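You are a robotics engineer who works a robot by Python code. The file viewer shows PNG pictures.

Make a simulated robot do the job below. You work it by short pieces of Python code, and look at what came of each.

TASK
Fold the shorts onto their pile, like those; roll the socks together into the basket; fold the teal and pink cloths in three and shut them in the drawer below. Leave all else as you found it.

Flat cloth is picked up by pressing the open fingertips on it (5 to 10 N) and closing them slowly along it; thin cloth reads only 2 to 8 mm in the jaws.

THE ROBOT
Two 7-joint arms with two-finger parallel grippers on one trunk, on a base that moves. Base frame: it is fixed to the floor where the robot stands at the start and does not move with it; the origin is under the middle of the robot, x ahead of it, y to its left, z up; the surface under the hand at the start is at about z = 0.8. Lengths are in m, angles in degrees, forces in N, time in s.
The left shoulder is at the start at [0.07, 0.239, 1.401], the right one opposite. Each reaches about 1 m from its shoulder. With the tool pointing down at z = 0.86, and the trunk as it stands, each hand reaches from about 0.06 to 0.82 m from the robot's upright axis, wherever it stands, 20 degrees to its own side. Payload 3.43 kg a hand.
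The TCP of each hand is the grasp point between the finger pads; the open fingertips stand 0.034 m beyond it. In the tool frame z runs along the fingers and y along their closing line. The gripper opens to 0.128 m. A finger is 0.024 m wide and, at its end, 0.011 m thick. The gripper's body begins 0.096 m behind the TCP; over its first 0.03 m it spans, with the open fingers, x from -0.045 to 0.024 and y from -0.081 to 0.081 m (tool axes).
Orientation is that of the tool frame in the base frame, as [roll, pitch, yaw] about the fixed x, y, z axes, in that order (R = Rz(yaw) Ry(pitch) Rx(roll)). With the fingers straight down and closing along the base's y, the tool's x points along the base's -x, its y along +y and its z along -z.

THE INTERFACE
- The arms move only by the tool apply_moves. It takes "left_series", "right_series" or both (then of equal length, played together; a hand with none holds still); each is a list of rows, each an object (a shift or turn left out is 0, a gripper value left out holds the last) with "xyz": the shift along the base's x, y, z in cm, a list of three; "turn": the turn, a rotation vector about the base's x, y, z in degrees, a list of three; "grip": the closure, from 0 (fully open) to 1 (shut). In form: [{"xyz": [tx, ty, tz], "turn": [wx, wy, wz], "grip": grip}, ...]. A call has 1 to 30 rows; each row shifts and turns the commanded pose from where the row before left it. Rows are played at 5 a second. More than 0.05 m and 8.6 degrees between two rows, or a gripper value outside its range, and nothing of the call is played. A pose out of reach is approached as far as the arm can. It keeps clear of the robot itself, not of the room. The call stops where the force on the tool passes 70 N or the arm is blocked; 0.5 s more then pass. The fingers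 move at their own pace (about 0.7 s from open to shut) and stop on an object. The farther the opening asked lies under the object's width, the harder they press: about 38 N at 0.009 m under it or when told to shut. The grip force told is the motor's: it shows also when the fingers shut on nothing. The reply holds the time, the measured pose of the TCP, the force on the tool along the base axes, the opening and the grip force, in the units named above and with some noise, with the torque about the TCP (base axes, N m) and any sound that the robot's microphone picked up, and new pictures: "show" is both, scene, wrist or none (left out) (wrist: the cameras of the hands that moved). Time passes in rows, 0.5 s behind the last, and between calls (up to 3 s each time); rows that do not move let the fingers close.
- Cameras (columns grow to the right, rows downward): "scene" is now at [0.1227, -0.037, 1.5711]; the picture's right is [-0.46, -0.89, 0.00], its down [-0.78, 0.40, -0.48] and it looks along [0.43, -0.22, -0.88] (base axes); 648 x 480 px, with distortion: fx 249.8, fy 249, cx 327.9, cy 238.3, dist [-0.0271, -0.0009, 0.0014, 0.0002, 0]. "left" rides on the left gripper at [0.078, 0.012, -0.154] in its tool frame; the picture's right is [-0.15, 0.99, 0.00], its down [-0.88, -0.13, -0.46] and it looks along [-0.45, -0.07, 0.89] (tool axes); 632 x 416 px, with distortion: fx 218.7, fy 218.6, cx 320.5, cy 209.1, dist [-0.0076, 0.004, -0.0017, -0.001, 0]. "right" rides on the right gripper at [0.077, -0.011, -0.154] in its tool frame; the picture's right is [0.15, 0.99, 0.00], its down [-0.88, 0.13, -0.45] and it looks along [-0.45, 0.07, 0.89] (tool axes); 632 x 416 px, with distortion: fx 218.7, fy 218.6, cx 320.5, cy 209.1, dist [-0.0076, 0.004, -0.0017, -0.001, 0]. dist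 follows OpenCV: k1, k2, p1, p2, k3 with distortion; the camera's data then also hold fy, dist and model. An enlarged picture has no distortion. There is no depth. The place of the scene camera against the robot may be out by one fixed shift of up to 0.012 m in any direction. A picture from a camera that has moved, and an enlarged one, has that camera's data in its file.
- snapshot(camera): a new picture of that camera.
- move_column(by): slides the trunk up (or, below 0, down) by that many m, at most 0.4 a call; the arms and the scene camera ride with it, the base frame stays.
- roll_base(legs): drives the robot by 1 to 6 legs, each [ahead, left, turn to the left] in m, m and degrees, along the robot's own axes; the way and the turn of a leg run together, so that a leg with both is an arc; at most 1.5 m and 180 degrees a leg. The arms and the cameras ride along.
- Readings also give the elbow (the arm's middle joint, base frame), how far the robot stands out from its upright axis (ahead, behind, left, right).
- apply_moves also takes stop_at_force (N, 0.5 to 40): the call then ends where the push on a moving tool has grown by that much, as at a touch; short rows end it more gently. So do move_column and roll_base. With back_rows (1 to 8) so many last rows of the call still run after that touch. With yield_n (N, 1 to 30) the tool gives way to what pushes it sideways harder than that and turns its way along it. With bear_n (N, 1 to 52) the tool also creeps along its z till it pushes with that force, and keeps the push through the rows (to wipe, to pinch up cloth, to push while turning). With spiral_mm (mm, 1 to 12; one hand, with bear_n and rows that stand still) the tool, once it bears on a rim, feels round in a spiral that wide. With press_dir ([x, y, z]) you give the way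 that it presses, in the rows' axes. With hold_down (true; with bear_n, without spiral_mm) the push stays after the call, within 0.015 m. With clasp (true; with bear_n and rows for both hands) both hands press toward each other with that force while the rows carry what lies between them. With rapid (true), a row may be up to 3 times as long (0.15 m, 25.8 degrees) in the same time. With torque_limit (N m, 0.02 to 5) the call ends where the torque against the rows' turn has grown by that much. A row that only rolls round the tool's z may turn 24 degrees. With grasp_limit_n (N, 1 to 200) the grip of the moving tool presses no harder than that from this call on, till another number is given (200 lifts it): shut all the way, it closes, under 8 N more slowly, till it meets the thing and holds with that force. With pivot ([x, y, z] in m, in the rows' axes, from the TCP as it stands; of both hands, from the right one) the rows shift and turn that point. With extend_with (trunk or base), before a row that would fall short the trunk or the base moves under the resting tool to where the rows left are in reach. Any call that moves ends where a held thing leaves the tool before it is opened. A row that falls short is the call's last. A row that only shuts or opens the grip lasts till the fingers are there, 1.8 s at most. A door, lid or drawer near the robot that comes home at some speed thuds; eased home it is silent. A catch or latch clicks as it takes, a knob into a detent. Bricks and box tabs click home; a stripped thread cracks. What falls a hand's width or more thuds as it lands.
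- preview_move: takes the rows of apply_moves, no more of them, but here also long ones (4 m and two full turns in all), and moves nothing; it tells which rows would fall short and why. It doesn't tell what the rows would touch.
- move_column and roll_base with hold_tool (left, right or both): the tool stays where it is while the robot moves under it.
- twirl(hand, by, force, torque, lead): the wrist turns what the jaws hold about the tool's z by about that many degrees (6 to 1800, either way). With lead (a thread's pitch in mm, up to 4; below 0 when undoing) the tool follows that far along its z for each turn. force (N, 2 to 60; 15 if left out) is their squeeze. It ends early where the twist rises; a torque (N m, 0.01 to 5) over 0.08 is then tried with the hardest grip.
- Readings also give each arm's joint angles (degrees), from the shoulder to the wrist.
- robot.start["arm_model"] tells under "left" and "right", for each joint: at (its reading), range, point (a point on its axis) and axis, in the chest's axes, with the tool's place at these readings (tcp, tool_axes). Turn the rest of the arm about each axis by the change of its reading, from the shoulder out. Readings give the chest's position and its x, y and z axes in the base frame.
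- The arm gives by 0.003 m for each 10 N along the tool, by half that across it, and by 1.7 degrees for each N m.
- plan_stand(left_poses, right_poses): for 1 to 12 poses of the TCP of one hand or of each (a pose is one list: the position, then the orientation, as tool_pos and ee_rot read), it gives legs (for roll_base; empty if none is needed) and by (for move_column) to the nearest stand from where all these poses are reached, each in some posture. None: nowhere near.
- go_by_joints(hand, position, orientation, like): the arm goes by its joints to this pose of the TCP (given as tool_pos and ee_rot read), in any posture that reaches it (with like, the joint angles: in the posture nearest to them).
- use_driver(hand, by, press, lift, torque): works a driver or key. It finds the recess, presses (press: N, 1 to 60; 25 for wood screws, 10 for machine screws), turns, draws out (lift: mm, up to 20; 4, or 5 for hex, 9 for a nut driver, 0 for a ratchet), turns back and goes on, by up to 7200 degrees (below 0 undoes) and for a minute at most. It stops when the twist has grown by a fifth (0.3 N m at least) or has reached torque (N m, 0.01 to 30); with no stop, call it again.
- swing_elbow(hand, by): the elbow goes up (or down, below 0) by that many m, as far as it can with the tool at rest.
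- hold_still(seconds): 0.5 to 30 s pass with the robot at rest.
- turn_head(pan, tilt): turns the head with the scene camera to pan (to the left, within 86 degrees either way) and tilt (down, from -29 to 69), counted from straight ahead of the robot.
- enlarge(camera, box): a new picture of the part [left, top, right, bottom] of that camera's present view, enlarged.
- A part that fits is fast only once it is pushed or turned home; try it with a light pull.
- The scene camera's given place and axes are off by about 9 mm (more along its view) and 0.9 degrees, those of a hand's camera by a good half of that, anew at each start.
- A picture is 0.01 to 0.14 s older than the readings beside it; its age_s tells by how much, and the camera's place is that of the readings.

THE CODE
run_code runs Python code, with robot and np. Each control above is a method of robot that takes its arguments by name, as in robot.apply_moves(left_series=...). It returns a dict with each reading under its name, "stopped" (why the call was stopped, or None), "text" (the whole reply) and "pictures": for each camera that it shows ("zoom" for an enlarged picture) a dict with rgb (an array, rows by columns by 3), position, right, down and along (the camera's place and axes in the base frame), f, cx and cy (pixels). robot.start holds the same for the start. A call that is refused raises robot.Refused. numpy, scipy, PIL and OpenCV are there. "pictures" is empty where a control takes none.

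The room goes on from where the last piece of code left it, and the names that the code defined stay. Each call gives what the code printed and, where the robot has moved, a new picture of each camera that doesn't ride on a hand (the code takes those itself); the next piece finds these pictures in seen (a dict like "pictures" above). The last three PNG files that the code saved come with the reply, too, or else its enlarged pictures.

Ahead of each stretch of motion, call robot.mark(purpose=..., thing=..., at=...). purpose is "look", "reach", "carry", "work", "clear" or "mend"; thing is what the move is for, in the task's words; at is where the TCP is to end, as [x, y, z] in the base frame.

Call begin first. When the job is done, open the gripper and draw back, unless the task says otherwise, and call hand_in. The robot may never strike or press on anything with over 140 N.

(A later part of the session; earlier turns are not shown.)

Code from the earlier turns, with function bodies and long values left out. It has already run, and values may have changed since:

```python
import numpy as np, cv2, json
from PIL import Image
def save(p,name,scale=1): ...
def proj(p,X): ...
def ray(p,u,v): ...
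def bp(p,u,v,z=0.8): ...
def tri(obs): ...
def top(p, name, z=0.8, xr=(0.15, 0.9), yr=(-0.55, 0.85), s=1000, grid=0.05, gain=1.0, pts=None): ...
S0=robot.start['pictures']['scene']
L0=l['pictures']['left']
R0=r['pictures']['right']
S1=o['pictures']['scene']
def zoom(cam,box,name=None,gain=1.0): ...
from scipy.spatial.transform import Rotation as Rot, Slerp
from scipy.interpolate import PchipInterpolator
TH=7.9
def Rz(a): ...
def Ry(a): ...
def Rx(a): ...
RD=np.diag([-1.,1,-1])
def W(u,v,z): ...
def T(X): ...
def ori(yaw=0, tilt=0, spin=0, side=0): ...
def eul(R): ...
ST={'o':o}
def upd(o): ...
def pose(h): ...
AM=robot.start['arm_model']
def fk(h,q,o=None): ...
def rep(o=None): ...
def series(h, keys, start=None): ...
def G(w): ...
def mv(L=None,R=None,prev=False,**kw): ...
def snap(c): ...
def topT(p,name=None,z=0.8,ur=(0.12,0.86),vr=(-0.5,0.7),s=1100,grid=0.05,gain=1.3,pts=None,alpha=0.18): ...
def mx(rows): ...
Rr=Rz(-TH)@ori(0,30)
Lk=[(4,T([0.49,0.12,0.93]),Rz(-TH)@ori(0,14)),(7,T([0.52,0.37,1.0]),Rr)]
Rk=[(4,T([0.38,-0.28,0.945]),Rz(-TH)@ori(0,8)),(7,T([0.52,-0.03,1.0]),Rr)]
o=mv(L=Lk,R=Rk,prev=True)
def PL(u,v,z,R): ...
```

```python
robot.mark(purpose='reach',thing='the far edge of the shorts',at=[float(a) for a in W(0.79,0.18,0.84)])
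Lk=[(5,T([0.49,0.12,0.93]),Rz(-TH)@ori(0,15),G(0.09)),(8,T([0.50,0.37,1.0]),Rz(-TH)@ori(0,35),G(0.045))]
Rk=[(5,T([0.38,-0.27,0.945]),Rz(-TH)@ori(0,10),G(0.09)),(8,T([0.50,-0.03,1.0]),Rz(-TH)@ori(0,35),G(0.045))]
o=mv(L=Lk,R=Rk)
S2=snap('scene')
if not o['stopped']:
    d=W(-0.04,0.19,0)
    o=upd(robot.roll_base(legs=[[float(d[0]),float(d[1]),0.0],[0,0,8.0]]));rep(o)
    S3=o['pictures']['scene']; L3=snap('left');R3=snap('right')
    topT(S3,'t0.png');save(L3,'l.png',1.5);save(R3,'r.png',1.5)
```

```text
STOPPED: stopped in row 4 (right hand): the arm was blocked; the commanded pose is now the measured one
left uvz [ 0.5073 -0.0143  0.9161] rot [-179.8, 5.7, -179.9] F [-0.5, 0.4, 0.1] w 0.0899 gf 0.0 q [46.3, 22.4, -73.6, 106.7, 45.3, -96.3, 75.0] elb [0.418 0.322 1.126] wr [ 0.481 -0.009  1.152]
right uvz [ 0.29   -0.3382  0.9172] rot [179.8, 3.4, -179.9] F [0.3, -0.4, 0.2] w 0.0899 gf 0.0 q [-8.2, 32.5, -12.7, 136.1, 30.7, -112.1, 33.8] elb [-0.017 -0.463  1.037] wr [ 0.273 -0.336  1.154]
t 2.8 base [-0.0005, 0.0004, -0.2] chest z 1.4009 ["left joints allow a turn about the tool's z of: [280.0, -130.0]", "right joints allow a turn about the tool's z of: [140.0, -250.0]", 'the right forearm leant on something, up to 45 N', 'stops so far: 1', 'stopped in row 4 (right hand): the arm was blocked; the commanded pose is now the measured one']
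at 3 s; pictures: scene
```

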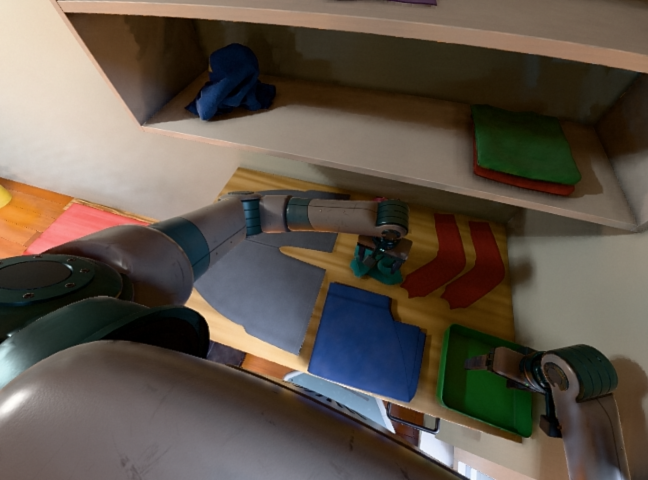

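```python
robot.mark(purpose='mend',thing='the right arm, away from the side wall, toward the shorts',at=[float(a) for a in W(0.25,-0.1,0.917)])
d=W(-0.04,0.19,0)
o=upd(robot.roll_base(legs=[[float(d[0])*0.6,float(d[1])*0.6,0.0],[float(d[0])*0.4,float(d[1])*0.4,8.0]]));rep(o)
S3=o['pictures']['scene']; L3=snap('left');R3=snap('right')
print(T([*o['robot x, y, heading'][:2],0]),o['stands out'])
topT(S3,'t0.png');save(L3,'l.png',1.5);save(R3,'r.png',1.5)
```

```text
left uvz [0.4593 0.2402 0.9163] rot [-179.8, 5.8, -172.0] F [-0.5, -0.5, -0.1] w 0.0899 gf 0.0 q [46.2, 22.6, -73.6, 107.3, 45.1, -96.4, 75.2] elb [0.326 0.562 1.126] wr [0.432 0.242 1.153]
right uvz [ 0.2904 -0.1108  0.9157] rot [179.8, 3.3, -172.0] F [0.4, 0.1, -0.2] w 0.0899 gf 0.1 q [-8.2, 32.5, -12.8, 136.3, 30.5, -112.2, 33.9] elb [ 0.004 -0.277  1.034] wr [ 0.274 -0.111  1.153]
t 5.4 base [-0.0715, 0.1808, 7.9] chest z 1.4006 ['the right forearm leant on something, up to 19 N', 'stops so far: 1']
[-0.04597145  0.1889114   0.        ] [0.54, 0.3, 0.44, 0.54]
at 5 s; pictures: scene, t0.png, l.png, r.png
```

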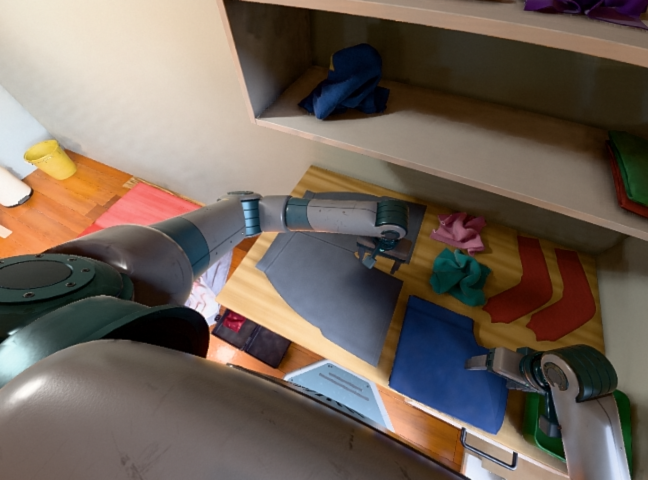

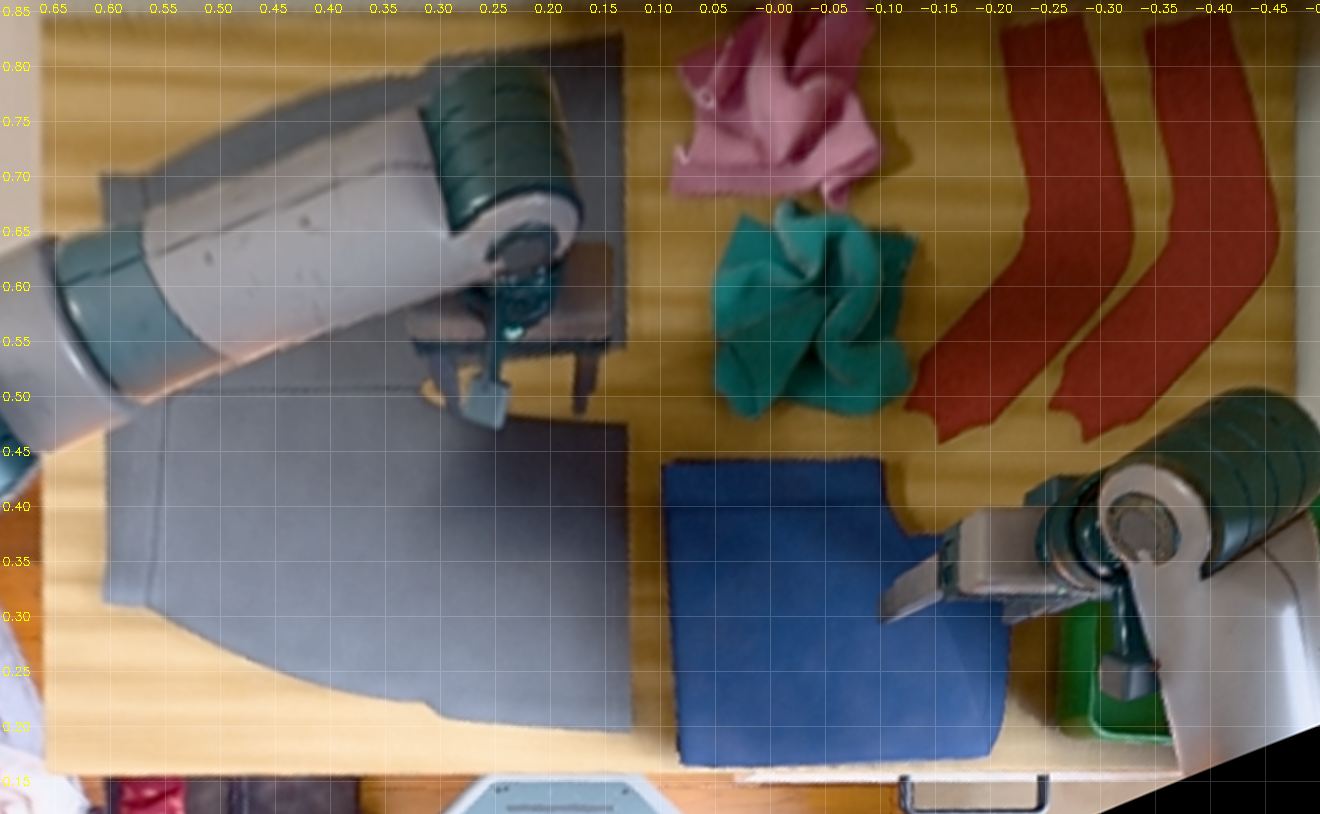

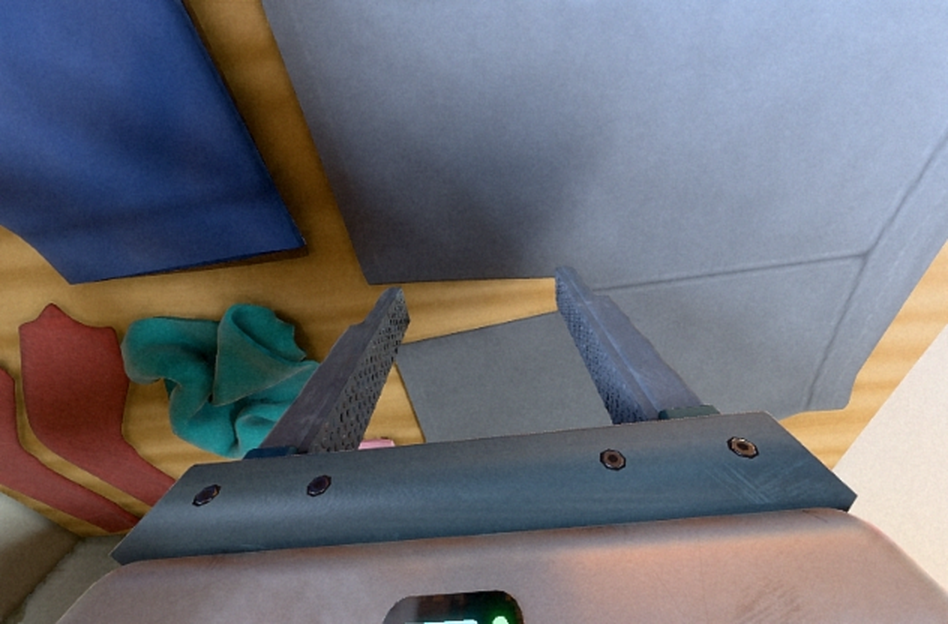

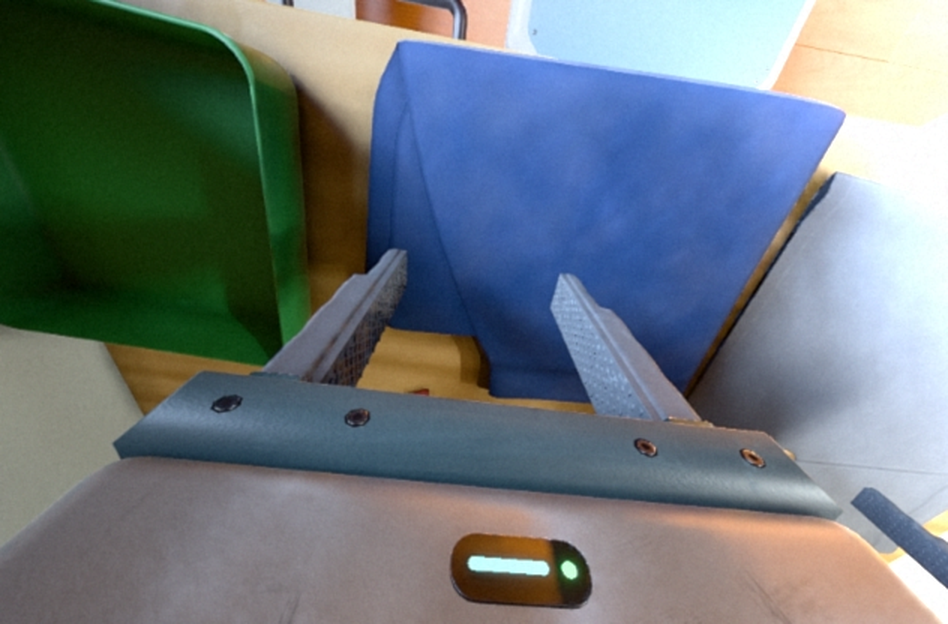

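```python
from scipy.optimize import least_squares
CAL={'S':np.zeros(6),'L':np.zeros(6),'R':np.zeros(6)}
def corr(p,c,x=None):
    x=CAL[c] if x is None else x
    A=np.array([p['right'],p['down'],p['along']]).T
    q=dict(p);q['position']=p['position']+A@x[:3]
    B=A@Rot.from_rotvec(x[3:6]).as_matrix()
    q['right'],q['down'],q['along']=B.T
    return q
OBS={
'F1':[(S0,'S',211.5,310.5),(S1,'S',325,269.5),(L0,'L',491,92),(L3,'L',366/1.5,284/1.5),(S3,'S',403,281)],
'F2':[(S0,'S',201,292.5),(S1,'S',332,252),(L0,'L',487,156)],
'F3':[(S0,'S',253,397),(S1,'S',299,354),(R3,'R',834/1.5,173/1.5),(S3,'S',377,366)],
'P4':[(S0,'S',224,316.5),(S1,'S',329.5,282),(L0,'L',478,42),(L3,'L',305/1.5,245/1.5),(S3,'S',410,295)],
'P5':[(S0,'S',279.5,279),(S1,'S',389,298),(L0,'L',276,111.5),(R0,'R',506.5,286),(L3,'L',72/1.5,284/1.5),(R3,'R',491/1.5,395/1.5)],
'F6':[(S0,'S',291.5,265),(S1,'S',409.5,298.5),(L0,'L',233,147.5),(L3,'L',53/1.5,303/1.5),(S3,'S',491,322)],
'F6b':[(S0,'S',324,245),(S1,'S',450,309.5),(L0,'L',136.5,177),(S3,'S',537,340)],
'P7':[(S0,'S',270.5,397.5),(S1,'S',307,371),(R3,'R',845/1.5,112/1.5),(S3,'S',389,386)],
'F8':[(S0,'S',422.5,280),(S1,'S',521.5,442),(R0,'R',204,64)],
'F9':[(S0,'S',16.5,308.5),(S1,'S',238,167.5),(S3,'S',311,165)],
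'F10':[(S0,'S',149,338),(S1,'S',278.5,248.5)],
'H1':[(S0,'S',386,328),(S1,'S',436,432),(R0,'R',371,42),(S3,'S',514,469)],
'H2':[(S0,'S',354,353),(S1,'S',389.5,416.5),(R0,'R',475,42),(S3,'S',464,446),(R3,'R',456/1.5,5/1.5)],
'shelfL':[(S1,'S',142,126),(S3,'S',255,120)],
'shelfR':[(S0,'S',359,103.5),(S1,'S',638.5,225)],
}
def BA():
    names=list(OBS)
    X0=[tri([(p,u,v) for p,c,u,v in OBS[n]])[0] for n in names]
    def f(x):
        cal={'S':x[0:6],'L':x[6:12],'R':x[12:18]};zt=x[18];X=x[19:].reshape(-1,3);res=[]
        for n,P in zip(names,X):
            for p,c,u,v in OBS[n]:
                res+=list((proj(corr(p,c,cal[c]),P)-[u-0.4,v-0.4])/1.0)
            if n[0]=='F': res.append((P[2]-zt)/0.002)
        res+=list(x[0:3]/0.009)+list(x[3:6]/np.radians(0.7))
        for k in (6,12): res+=list(x[k:k+3]/0.004)+list(x[k+3:k+6]/np.radians(0.4))
        res.append((zt-ZPRIOR[0])/ZPRIOR[1])
        return np.array(res)
    s=least_squares(f,np.r_[np.zeros(18),0.8,np.ravel(X0)],loss='soft_l1',f_scale=1.5,x_scale=0.01)
    x=s.x
    for i,c in enumerate('SLR'): CAL[c]=x[6*i:6*i+6];print(c,np.round(CAL[c][:3]*1000,1),np.round(np.degrees(CAL[c][3:]),2))
    print('zt',x[18])
    for n,P in zip(names,x[19:].reshape(-1,3)):
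        print(n,np.round(T(P),3),[tuple(np.round(proj(corr(p,c),P)-[u-.4,v-.4],1).tolist()) for p,c,u,v in OBS[n]])
ZPRIOR=(0.8,0.02)
BA()
```

```text
S [ 0.  -4.9 -2. ] [ 0.45 -0.51  0.35]
L [-1.4 -5.9 -0.3] [ 0.1   0.5  -0.66]
R [1.3 2.8 0.9] [-0.05  0.17 -0.  ]
zt 0.8064686619587751
F1 [0.478 0.14  0.807] [(-0.3, -0.3), (1.1, 0.5), (-0.2, -0.5), (1.1, 0.3), (0.9, 0.5)]
F2 [0.548 0.142 0.806] [(1.3, 0.1), (-0.5, 0.8), (0.4, 0.5)]
F3 [0.202 0.138 0.807] [(0.2, -1.1), (-1.4, 0.7), (-0.1, 0.1), (-0.4, 0.2)]
P4 [0.432 0.113 0.826] [(-0.9, -0.2), (0.2, 0.1), (-0.3, -0.3), (0.1, 0.4), (-0.4, 0.0)]
P5 [ 0.437 -0.077  0.828] [(-1.7, 0.3), (-0.3, -1.0), (-1.2, -0.3), (-0.4, 0.7), (0.3, -0.6), (0.3, 0.3)]
F6 [ 0.46  -0.141  0.806] [(0.7, 0.7), (-1.0, -0.4), (0.4, 0.1), (-0.3, 0.3), (0.7, 0.4)]
F6b [ 0.461 -0.27   0.806] [(-0.2, 0.4), (0.2, -0.3), (-0.0, 0.0), (0.0, 0.2)]
P7 [0.17  0.097 0.831] [(0.5, 0.0), (-0.1, -0.4), (-0.0, -0.3), (0.1, -1.1)]
F8 [ 0.169 -0.459  0.807] [(1.3, 0.0), (0.4, 1.3), (0.5, 0.5)]
F9 [0.854 0.674 0.806] [(-0.8, 0.5), (1.0, -0.1), (0.7, 0.5)]
F10 [0.51  0.327 0.806] [(-0.4, 0.1), (0.5, 0.3)]
H1 [ 0.132 -0.285  0.715] [(-0.6, -0.6), (-0.1, 0.5), (-0.2, -0.5), (0.0, -1.1)]
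H2 [ 0.132 -0.154  0.715] [(0.2, -0.2), (-0.5, 0.3), (-0.1, -0.1), (0.3, -2.2), (-0.0, -0.3)]
shelfL [0.546 0.647 1.213] [(-0.0, 0.6), (0.1, -0.6)]
shelfR [ 0.523 -0.424  1.237] [(-0.2, -0.9), (-0.2, 0.6)]
at 5 s; pictures: none, as the robot has not moved
```

```python
def snap(c):
    return corr(robot.snapshot(camera=c)['pictures'][c],{'scene':'S','left':'L','right':'R'}[c])
def zoomc(cam,box,name=None,gain=1.3):
    return corr(zoom(cam,box,name,gain),{'scene':'S','left':'L','right':'R'}[cam])
def mark(purpose,thing,u,v,z): robot.mark(purpose=purpose,thing=thing,at=[float(a) for a in W(u,v,z)])
ZT=0.805
mark('reach','the far edge of the shorts',0.79,0.18,0.84)
Lk=[(12,(0.56,0.56,0.92),ori(0,35),G(0.045))]
Rk=[(12,(0.62,0.17,0.92),ori(0,35),G(0.045))]
mv(L=Lk,R=Rk,prev=True)
o=mv(L=Lk,R=Rk)
if not o['stopped']:
    o=upd(robot.move_column(by=-0.08,hold_tool='both'));rep(o)
S4=snap('scene');L4=snap('left');R4=snap('right')
topT(S4,'t0.png',z=ZT+.002);save(L4,'l.png',1.5);save(R4,'r.png',1.5)
```

```text
{'left_series': (2.79, 2.43), 'right_series': (3.61, 2.64)}
every row is in reach
left uvz [0.5597 0.5627 0.92  ] rot [-179.7, 35.0, -171.9] F [-2.7, 1.0, -1.3] w 0.0454 gf 0.0 q [38.5, 59.7, -68.5, 108.4, 27.0, -54.3, 62.1] elb [0.186 0.784 1.217] wr [0.421 0.564 1.115]
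right uvz [0.6195 0.1725 0.9218] rot [-179.7, 34.9, -172.1] F [0.1, 0.8, -0.1] w 0.0445 gf 0.0 q [28.4, 4.1, -44.0, 92.1, -1.9, -84.5, 44.3] elb [ 0.25  -0.058  1.035] wr [0.481 0.175 1.117]
t 9.1 base [-0.0715, 0.1807, 7.9] chest z 1.4003 ["left joints allow a turn about the tool's z of: [280.0, -200.0]", "right joints allow a turn about the tool's z of: [50.0, -300.0]", 'stops so far: 1']
left uvz [0.5593 0.5621 0.9203] rot [-179.7, 35.0, -171.9] F [-3.0, 1.3, -1.2] w 0.0454 gf 0.1 q [44.2, 63.6, -66.5, 116.3, 34.4, -61.4, 60.2] elb [0.186 0.8   1.175] wr [0.421 0.564 1.115]
right uvz [0.6195 0.1725 0.9222] rot [-179.7, 34.9, -172.1] F [-0.3, 0.2, -0.5] w 0.0445 gf 0.0 q [32.6, 3.5, -42.3, 99.7, 0.7, -95.6, 42.5] elb [ 0.277 -0.054  0.975] wr [0.481 0.175 1.118]
t 11.2 base [-0.0715, 0.1807, 7.9] chest z 1.3227 ['stops so far: 1']
at 11 s; pictures: scene, t0.png, l.png, r.png
```

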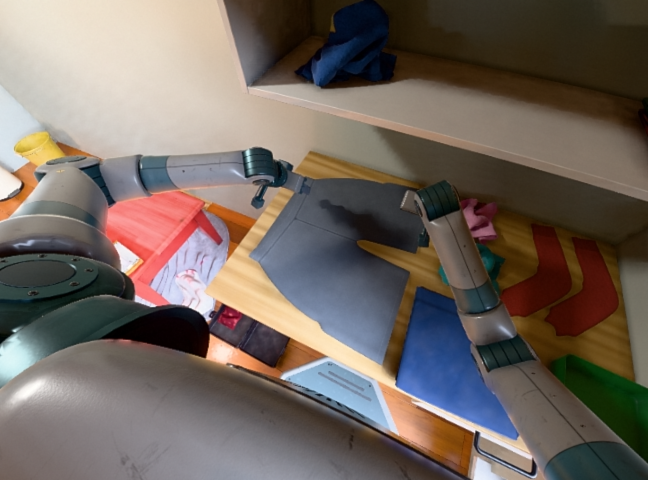

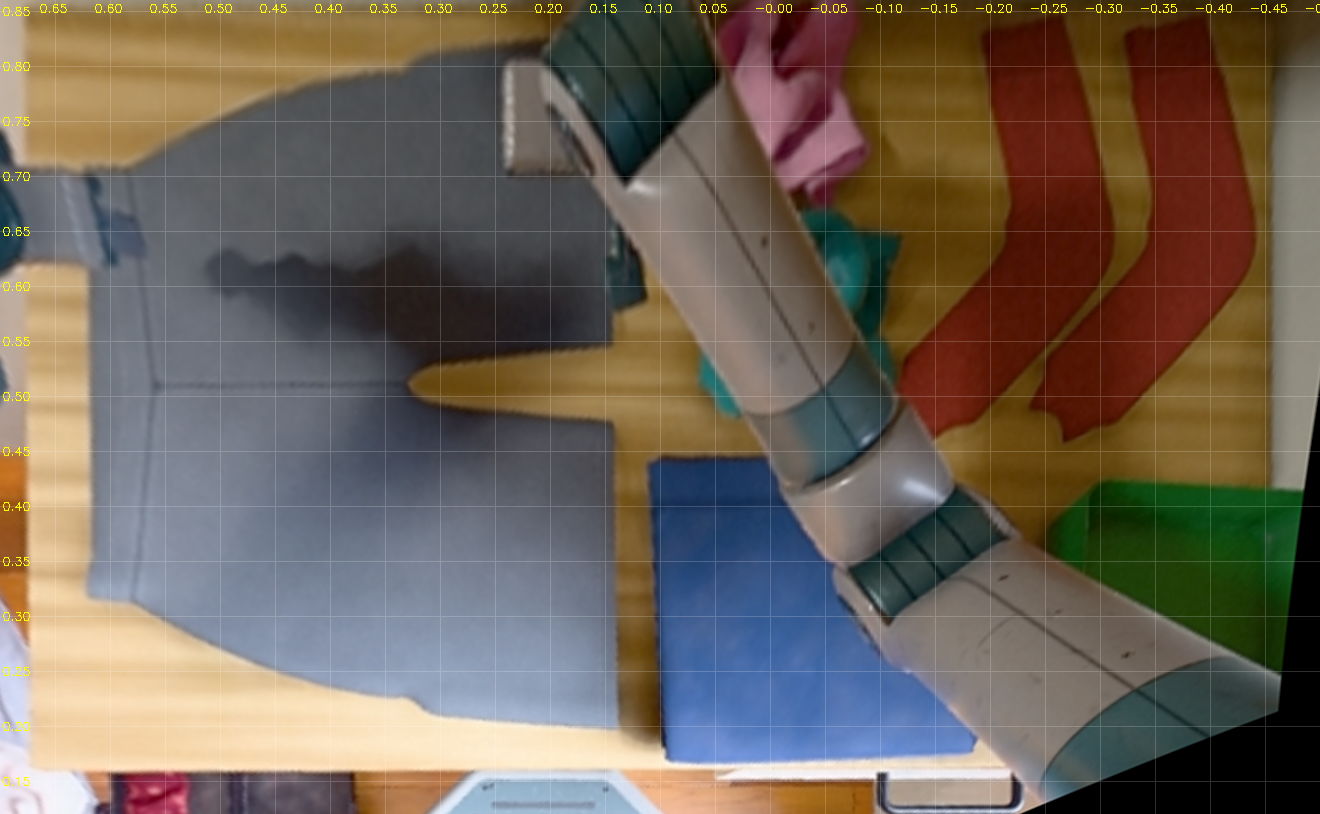

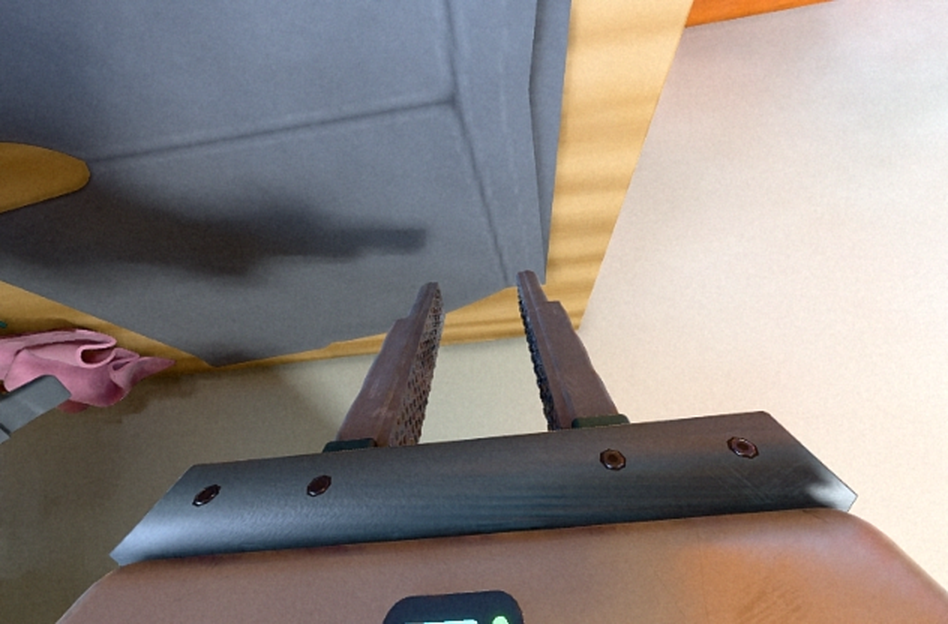

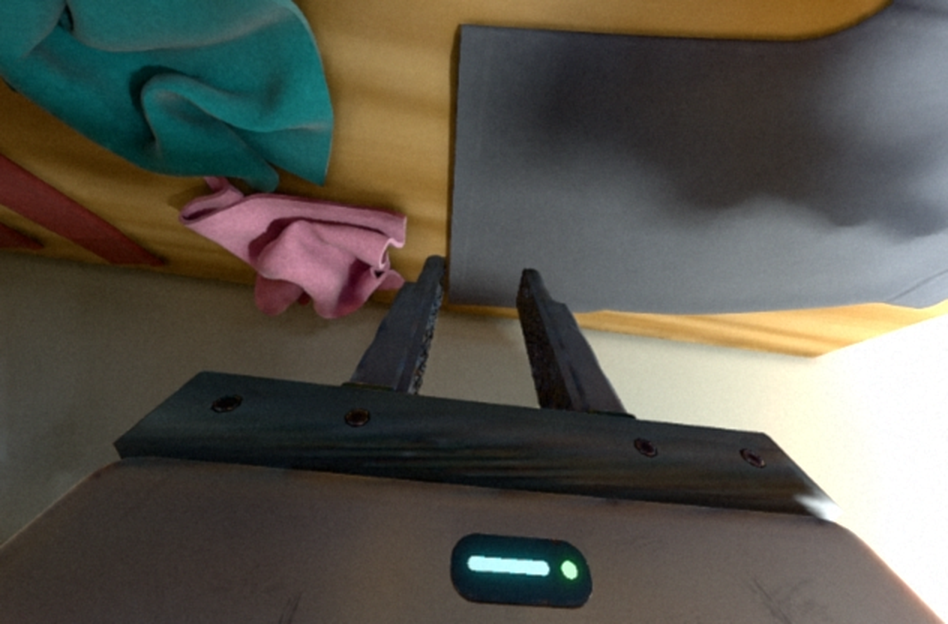

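```python
def B(p,u,v,z=None,s=1): return np.round(T(bp(p,u/s-0.4,v/s-0.4,ZT+0.002 if z is None else z)),4)
print('hem far corner',B(R4,449,302,s=1.5),B(L4,212,366,s=1.5),'inner',B(R4,461,25,s=1.5))
print('waist far corner',B(L4,545,284,s=1.5),B(L4,510,287,s=1.5),'crotch',B(L4,90,172,s=1.5),'seam',B(L4,455,100,s=1.5))
a=topT(L4,None,z=ZT+.002,ur=(0.45,0.86),vr=(0.3,0.7),s=1500);b=topT(R4,None,z=ZT+.002,ur=(0.45,0.86),vr=(-0.15,0.35),s=1500)
Image.fromarray(np.hstack([a,b])).save('t0.png')
zoomc('left',[250,160,400,260],'z1.png')
zoomc('left',[290,0,440,130],'z2.png')
```

```text
hem far corner [0.8219 0.1486 0.807 ] [0.8239 0.138  0.807 ] inner [0.548  0.1458 0.807 ]
waist far corner [0.7064 0.6228 0.807 ] [0.7039 0.5851 0.807 ] crotch [0.5157 0.3313 0.807 ] seam [0.5065 0.561  0.807 ]
at 11 s; pictures: t0.png, z1.png, z2.png
```

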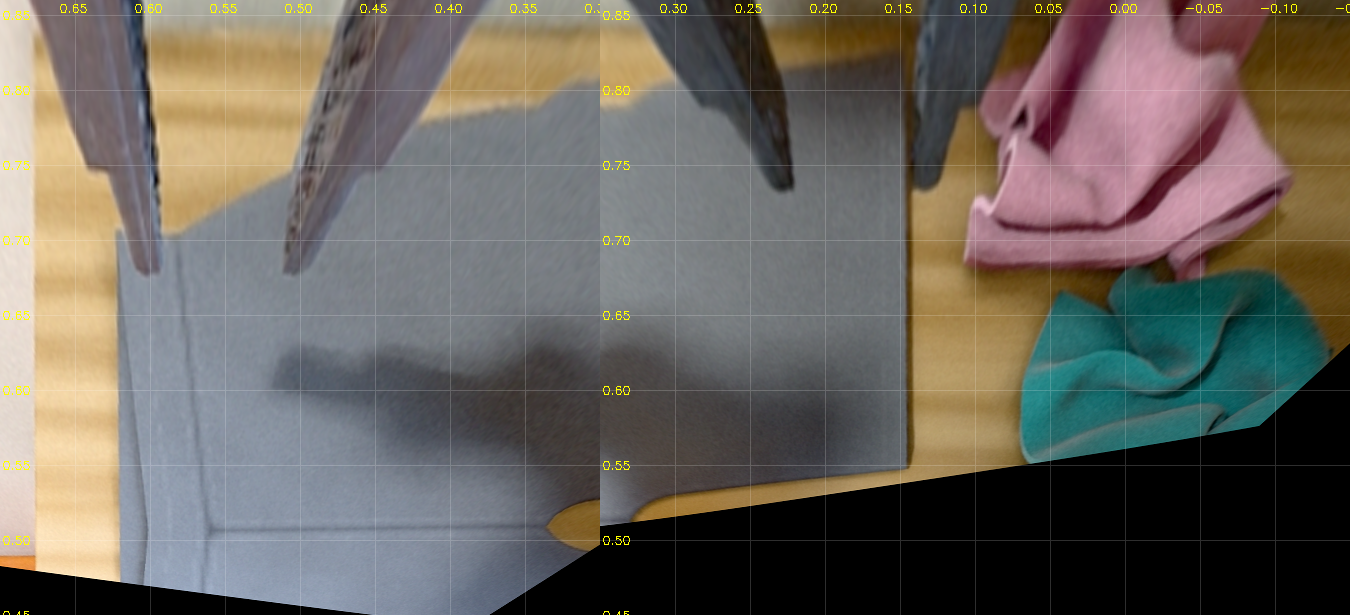

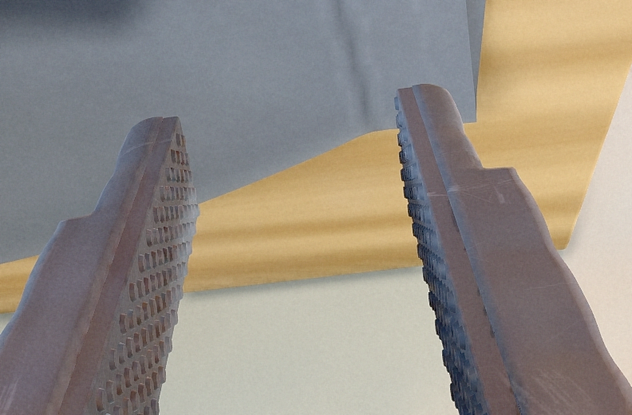

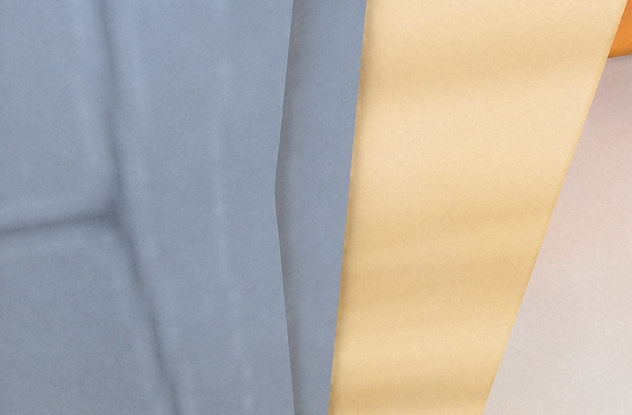

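```python
mark('reach','the far edge of the shorts',0.79,0.184,0.842)
Lk=[(6,(0.665,0.583,0.885),ori(0,35)),(3,(0.677,0.583,0.853),ori(0,35))]
Rk=[(6,(0.772,0.184,0.885),ori(0,35)),(3,(0.789,0.184,0.853),ori(0,35))]
mv(L=Lk,R=Rk,prev=True)
o=mv(L=Lk,R=Rk)
L5=snap('left');R5=snap('right')
if not o['stopped']:
    z=[{'xyz':[0,0,0]}]*7
    o=upd(robot.apply_moves(left_series=z,right_series=z,bear_n=7,press_dir=[0,0,-1]));rep(o)
save(snap('left'),'l.png',1.5);save(snap('right'),'r.png',1.5)
```

```text
{'left_series': (2.64, 0.04), 'right_series': (3.72, 0.05)}
every row is in reach
left uvz [0.6769 0.5831 0.8528] rot [179.7, 35.0, -172.3] F [-2.7, 1.1, -0.9] w 0.0454 gf 0.0 q [48.7, 51.1, -68.5, 87.9, 39.7, -50.3, 46.4] elb [0.254 0.744 1.134] wr [0.539 0.583 1.048]
right uvz [0.7893 0.1841 0.8527] rot [-179.8, 35.1, -171.7] F [-0.2, 1.1, -0.3] w 0.0445 gf 0.0 q [48.1, -5.7, -38.2, 50.9, 4.0, -64.4, 36.4] elb [0.359 0.013 1.056] wr [0.651 0.185 1.048]
t 13.5 base [-0.0715, 0.1807, 7.9] chest z 1.3202 ["left joints allow a turn about the tool's z of: [270.0, -220.0]", "right joints allow a turn about the tool's z of: [100.0, -250.0]", 'stops so far: 1']
left uvz [0.6768 0.5829 0.8375] rot [179.5, 35.4, -172.4] F [-4.4, 1.2, 8.2] w 0.0454 gf 0.3 q [47.4, 49.9, -68.5, 85.6, 38.5, -48.4, 46.3] elb [0.252 0.737 1.126] wr [0.537 0.582 1.031]
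right uvz [0.7885 0.1842 0.8367] rot [-179.8, 35.4, -171.7] F [-0.9, -0.3, 7.7] w 0.0445 gf 0.0 q [48.0, -6.4, -38.3, 47.2, 3.3, -60.9, 36.8] elb [0.356 0.018 1.057] wr [0.649 0.184 1.031]
t 15.2 base [-0.0715, 0.1807, 7.9] chest z 1.3206 ["left joints allow a turn about the tool's z of: [280.0, -220.0]", "right joints allow a turn about the tool's z of: [100.0, -240.0]", 'stops so far: 1']
at 15 s; pictures: scene, l.png, r.png
```

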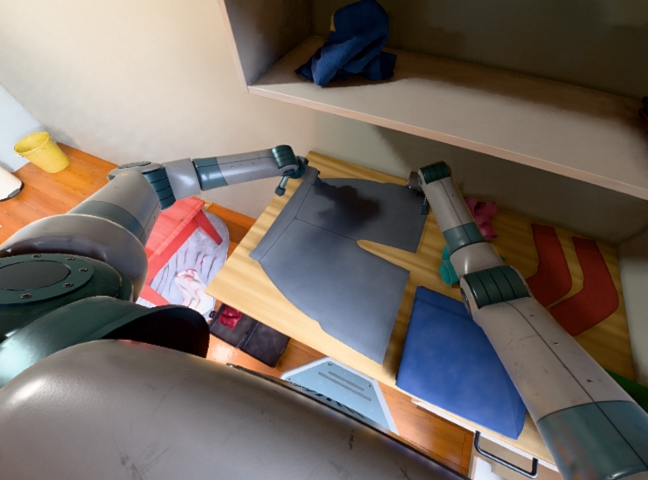

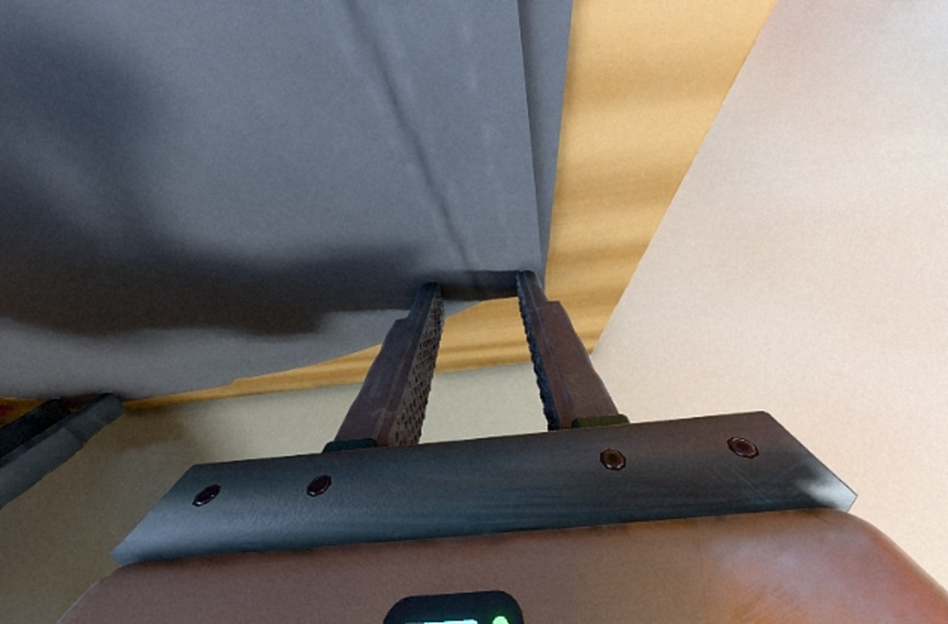

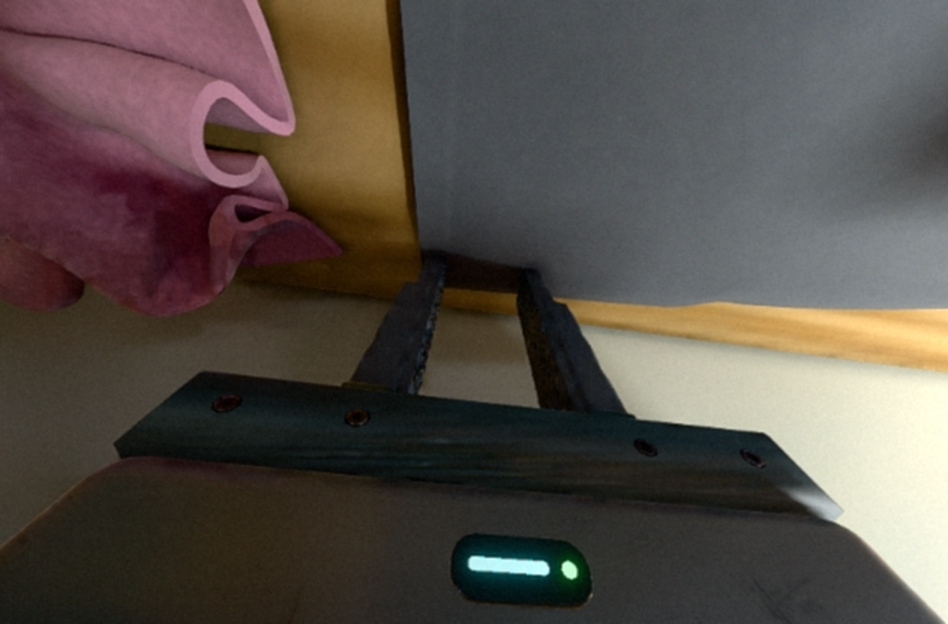

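```python
def pinch_rows(w0,shift=(0,0),n=9,wait=3):
    d=W(shift[0],shift[1],0)*100/n
    rows=[{'xyz':[float(d[0]),float(d[1]),0.0],'grip':G(w0*(1-(i+1)/n))} for i in range(n)]
    return rows+[{'xyz':[0,0,0],'grip':1.0}]*wait
mark('reach','the far edge of the shorts',0.789,0.2,0.837)
o=upd(robot.apply_moves(left_series=pinch_rows(0.045,(0,-0.015)),right_series=pinch_rows(0.045,(0,0.015)),bear_n=7,press_dir=[0,0,-1]));rep(o)
save(snap('left'),'l.png',1.5);save(snap('right'),'r.png',1.5)
```

```text
left uvz [0.6771 0.5691 0.8377] rot [179.5, 35.5, -172.2] F [-3.2, 3.5, 6.3] w 0.0067 gf 8.8 q [47.2, 49.0, -68.1, 86.7, 36.8, -50.0, 48.0] elb [0.256 0.733 1.122] wr [0.537 0.568 1.032]
right uvz [0.7895 0.1991 0.8368] rot [-179.8, 35.4, -172.0] F [-0.2, -1.8, 7.2] w 0.007 gf 5.7 q [49.0, -8.2, -38.4, 44.6, 2.3, -60.3, 38.0] elb [0.359 0.032 1.064] wr [0.65  0.2   1.032]
t 17.9 base [-0.0715, 0.1807, 7.9] chest z 1.3203 ["left joints allow a turn about the tool's z of: [280.0, -210.0]", "right joints allow a turn about the tool's z of: [100.0, -240.0]", 'stops so far: 1']
at 18 s; pictures: scene, l.png, r.png
```

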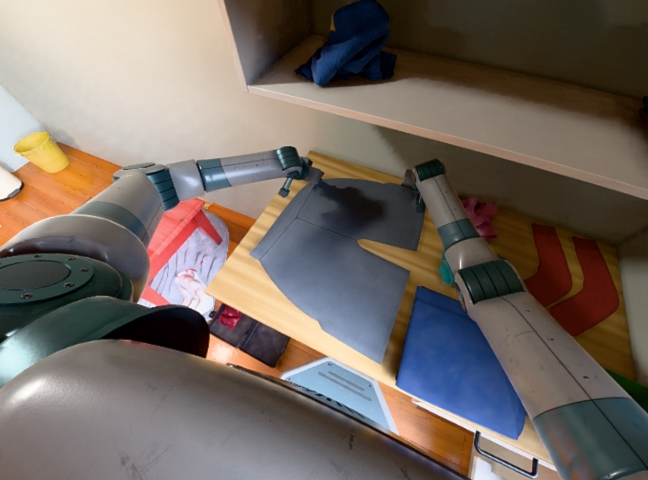

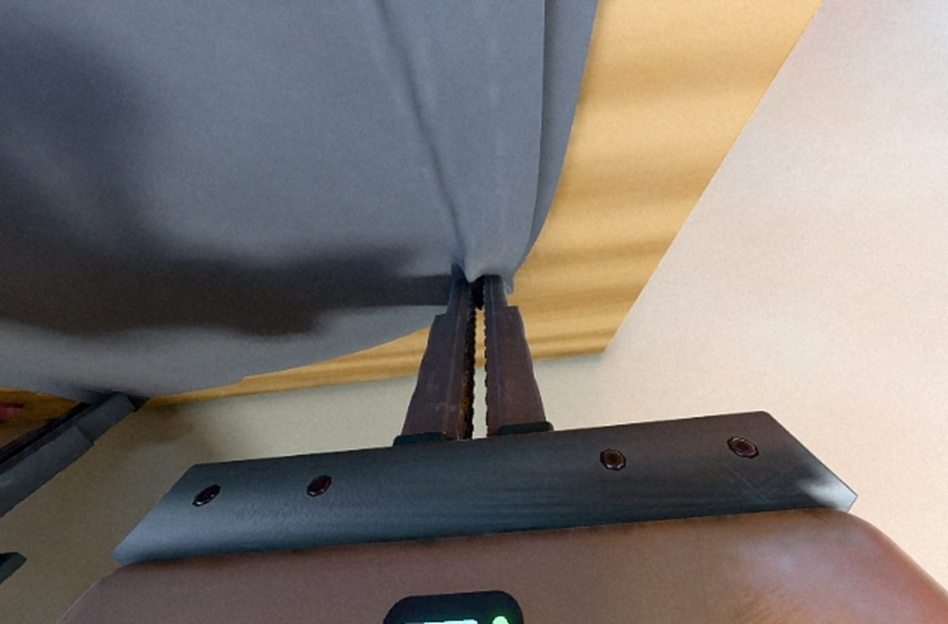

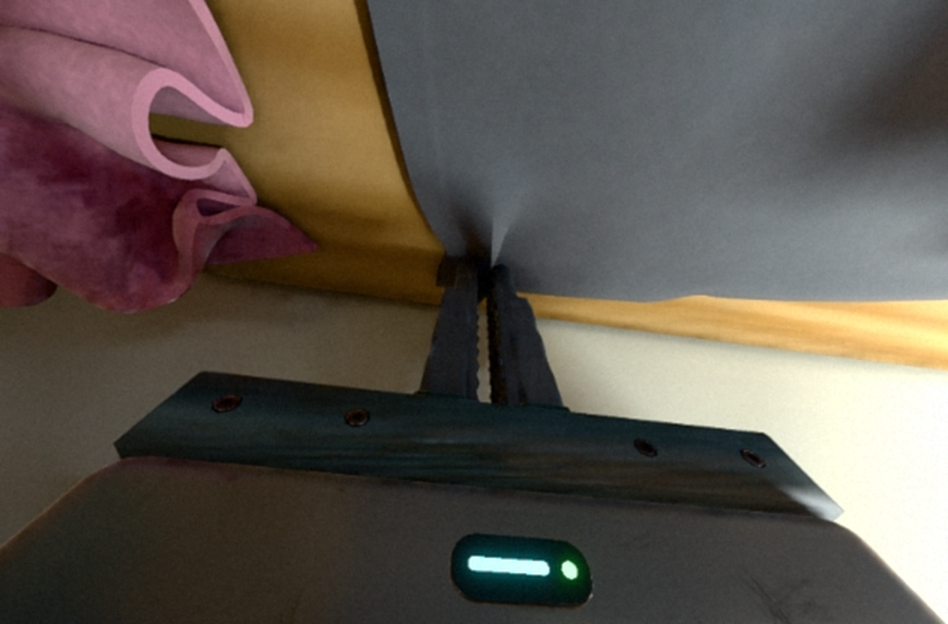

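```python
robot.mark(purpose='look',thing='the floor behind the robot and the side wall')
o=upd(robot.turn_head(pan=-86,tilt=40));S5=corr(o['pictures']['scene'],'S');save(S5,'s1.png',1.6)
o=upd(robot.turn_head(pan=10,tilt=58));S6=corr(o['pictures']['scene'],'S');rep(o)
```

```text
left uvz [0.6772 0.5687 0.8378] rot [179.6, 35.4, -172.2] F [-3.1, 3.2, 5.6] w 0.0064 gf 8.9 q [47.3, 48.9, -68.1, 86.6, 37.0, -50.1, 47.8] elb [0.256 0.732 1.122] wr [0.538 0.568 1.032]
right uvz [0.7895 0.1992 0.8368] rot [-179.8, 35.3, -172.0] F [-0.3, -2.2, 7.3] w 0.007 gf 5.4 q [49.0, -8.2, -38.4, 44.6, 2.3, -60.3, 37.9] elb [0.359 0.032 1.064] wr [0.65  0.2   1.032]
t 22.3 base [-0.0715, 0.1807, 7.9] chest z 1.3203 ['stops so far: 1']
at 22 s; pictures: scene, s1.png
```

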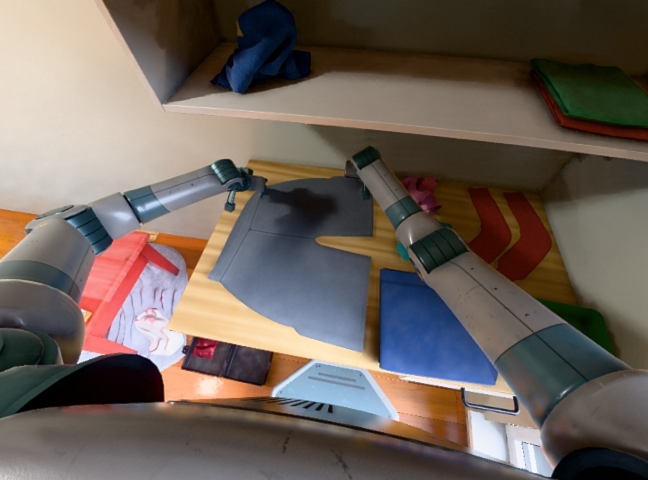

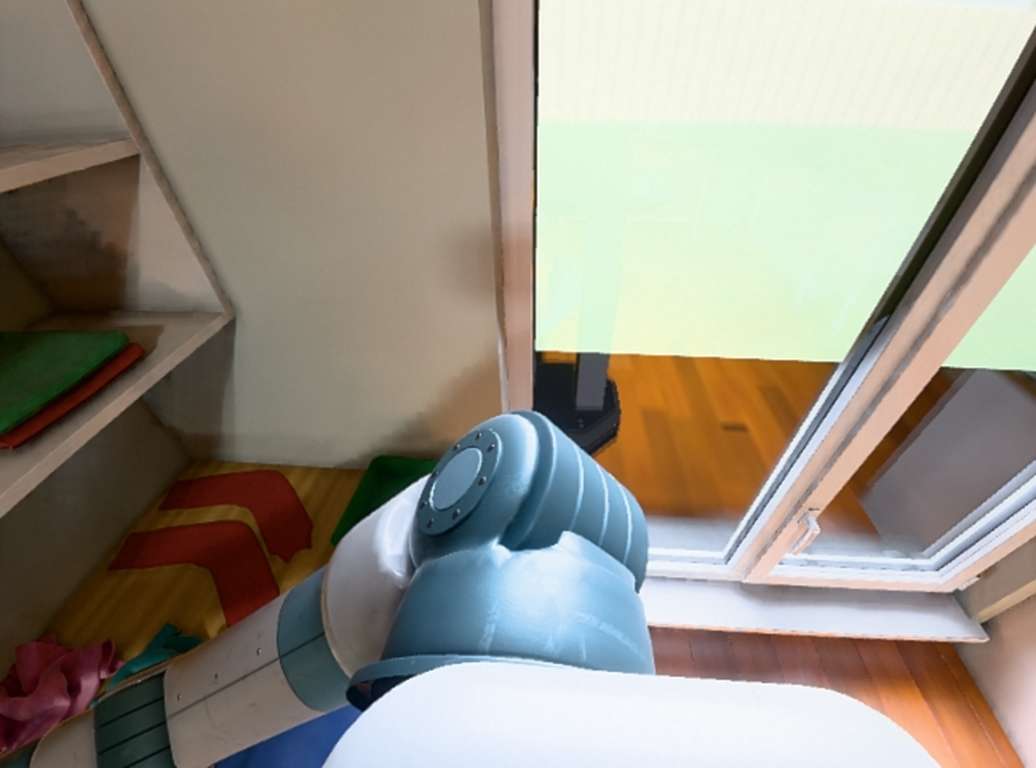

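```python
for q in [(958,648),(1030,760),(660,628),(800,638),(985,640)]: print(q,B(S5,*q,z=0,s=1.6))
print('sill',B(S5,660,626,z=0.15,s=1.6),B(S6,470,410,z=0.0),B(S6,470,410,z=0.15))
print('base',[B(S6,*q,z=0.3) for q in [(315,359),(370,369),(398,412),(272,392)]])
print('toolbox',[B(S6,*q,z=0.13) for q in [(272,352),(264,385),(182,370)]])
def tip2tcp(u,v,z,R,d=0.034): return tuple(np.array([u,v,z])-T(R[:,2])*d)
def K(n,u,v,z,R,g=None): return (n,tip2tcp(u,v,z,R),R,g)
def tip(h):
    p,R=pose(h);return np.round(T(p+0.034*R[:,2]),4)
print(tip('left'),tip('right'))
Lk=[K(4,0.685,0.569,0.845,ori(0,40)),K(4,0.655,0.569,0.878,ori(0,46)),K(4,0.60,0.569,0.915,ori(0,52))]
Rk=[K(4,0.785,0.199,0.868,ori(0,40)),K(4,0.72,0.199,0.935,ori(0,48)),K(4,0.615,0.199,1.01,ori(0,52))]
o=mv(L=Lk,R=Rk,prev=True)
```

```text
(958, 648) [-1.4056 -0.4477  0.    ]
(1030, 760) [-1.4207 -0.1477  0.    ]
(660, 628) [-0.3977 -0.4608  0.    ]
(800, 638) [-0.8714 -0.4565  0.    ]
(985, 640) [-1.5211 -0.4761  0.    ]
sill [-0.3581 -0.4132  0.15  ] [ 0.1403 -0.4917 -0.    ] [ 0.1355 -0.422   0.15  ]
base [array([0.2119, 0.2963, 0.3   ]), array([0.2136, 0.0562, 0.3   ]), array([ 0.0777, -0.0675,  0.3   ]), array([0.058 , 0.4464, 0.3   ])]
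toolbox [array([0.2226, 0.5308, 0.13  ]), array([0.0742, 0.5267, 0.13  ]), array([0.0616, 0.9484, 0.13  ])]
[0.6969 0.5689 0.8101] [0.8091 0.1991 0.8091]
{'left_series': (1.9, 1.5), 'right_series': (3.6, 2.0)}
every row is in reach
at 22 s; pictures: scene
```

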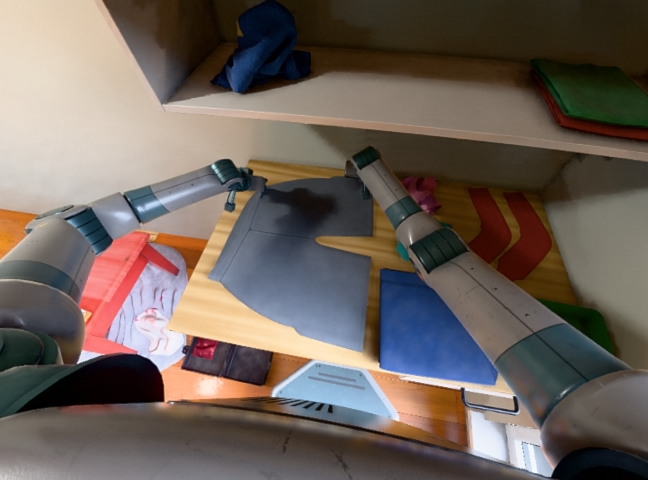

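```python
X,r_=tri([(S4,247.6,87.6),(S6,163.6,105.6),(corr(S3,'S'),254.6,119.6),(corr(S1,'S'),141.6,125.6)]);print('shelf top corner',T(X),r_)
assert X[2]>1.2 and T(X)[0]>0.53
mark('work','fold the far leg of the shorts onto the near leg',0.2,0.199,0.85)
Lk=[K(4,0.685,0.569,0.845,ori(0,40)),K(4,0.655,0.569,0.878,ori(0,46)),K(5,0.60,0.569,0.915,ori(0,52))]
Rk=[K(4,0.785,0.199,0.862,ori(0,40)),K(4,0.715,0.199,0.922,ori(0,49)),K(5,0.61,0.199,1.01,ori(0,52))]
o=mv(L=Lk,R=Rk)
save(snap('left'),'l.png',1.5);save(snap('right'),'r.png',1.5);save(snap('scene'),'s.png',2)
```

```text
shelf top corner [0.54741746 0.64788636 1.2119504 ] [array([-0.1,  0.1]), array([-0.5, -0.5]), array([ 0.2, -0.4]), array([0.4, 0.8])]
left uvz [0.5728 0.5677 0.9311] rot [-179.7, 51.6, -172.1] F [-4.1, 1.0, -2.5] w 0.0059 gf 5.7 q [33.2, 64.6, -60.5, 118.3, 10.5, -52.9, 71.3] elb [0.153 0.805 1.153] wr [0.385 0.57  1.079]
right uvz [0.582  0.1988 1.0265] rot [179.5, 51.9, -172.0] F [-0.3, 1.2, -2.0] w 0.0036 gf 38.0 q [30.5, 0.9, -46.0, 116.1, -14.4, -99.4, 41.6] elb [ 0.262 -0.033  0.964] wr [0.393 0.198 1.174]
t 25.4 base [-0.0715, 0.1807, 7.9] chest z 1.3207 ["left joints allow a turn about the tool's z of: [290.0, -200.0]", "right joints allow a turn about the tool's z of: [30.0, -320.0]", 'stops so far: 1']
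at 26 s; pictures: scene, l.png, r.png, s.png
```

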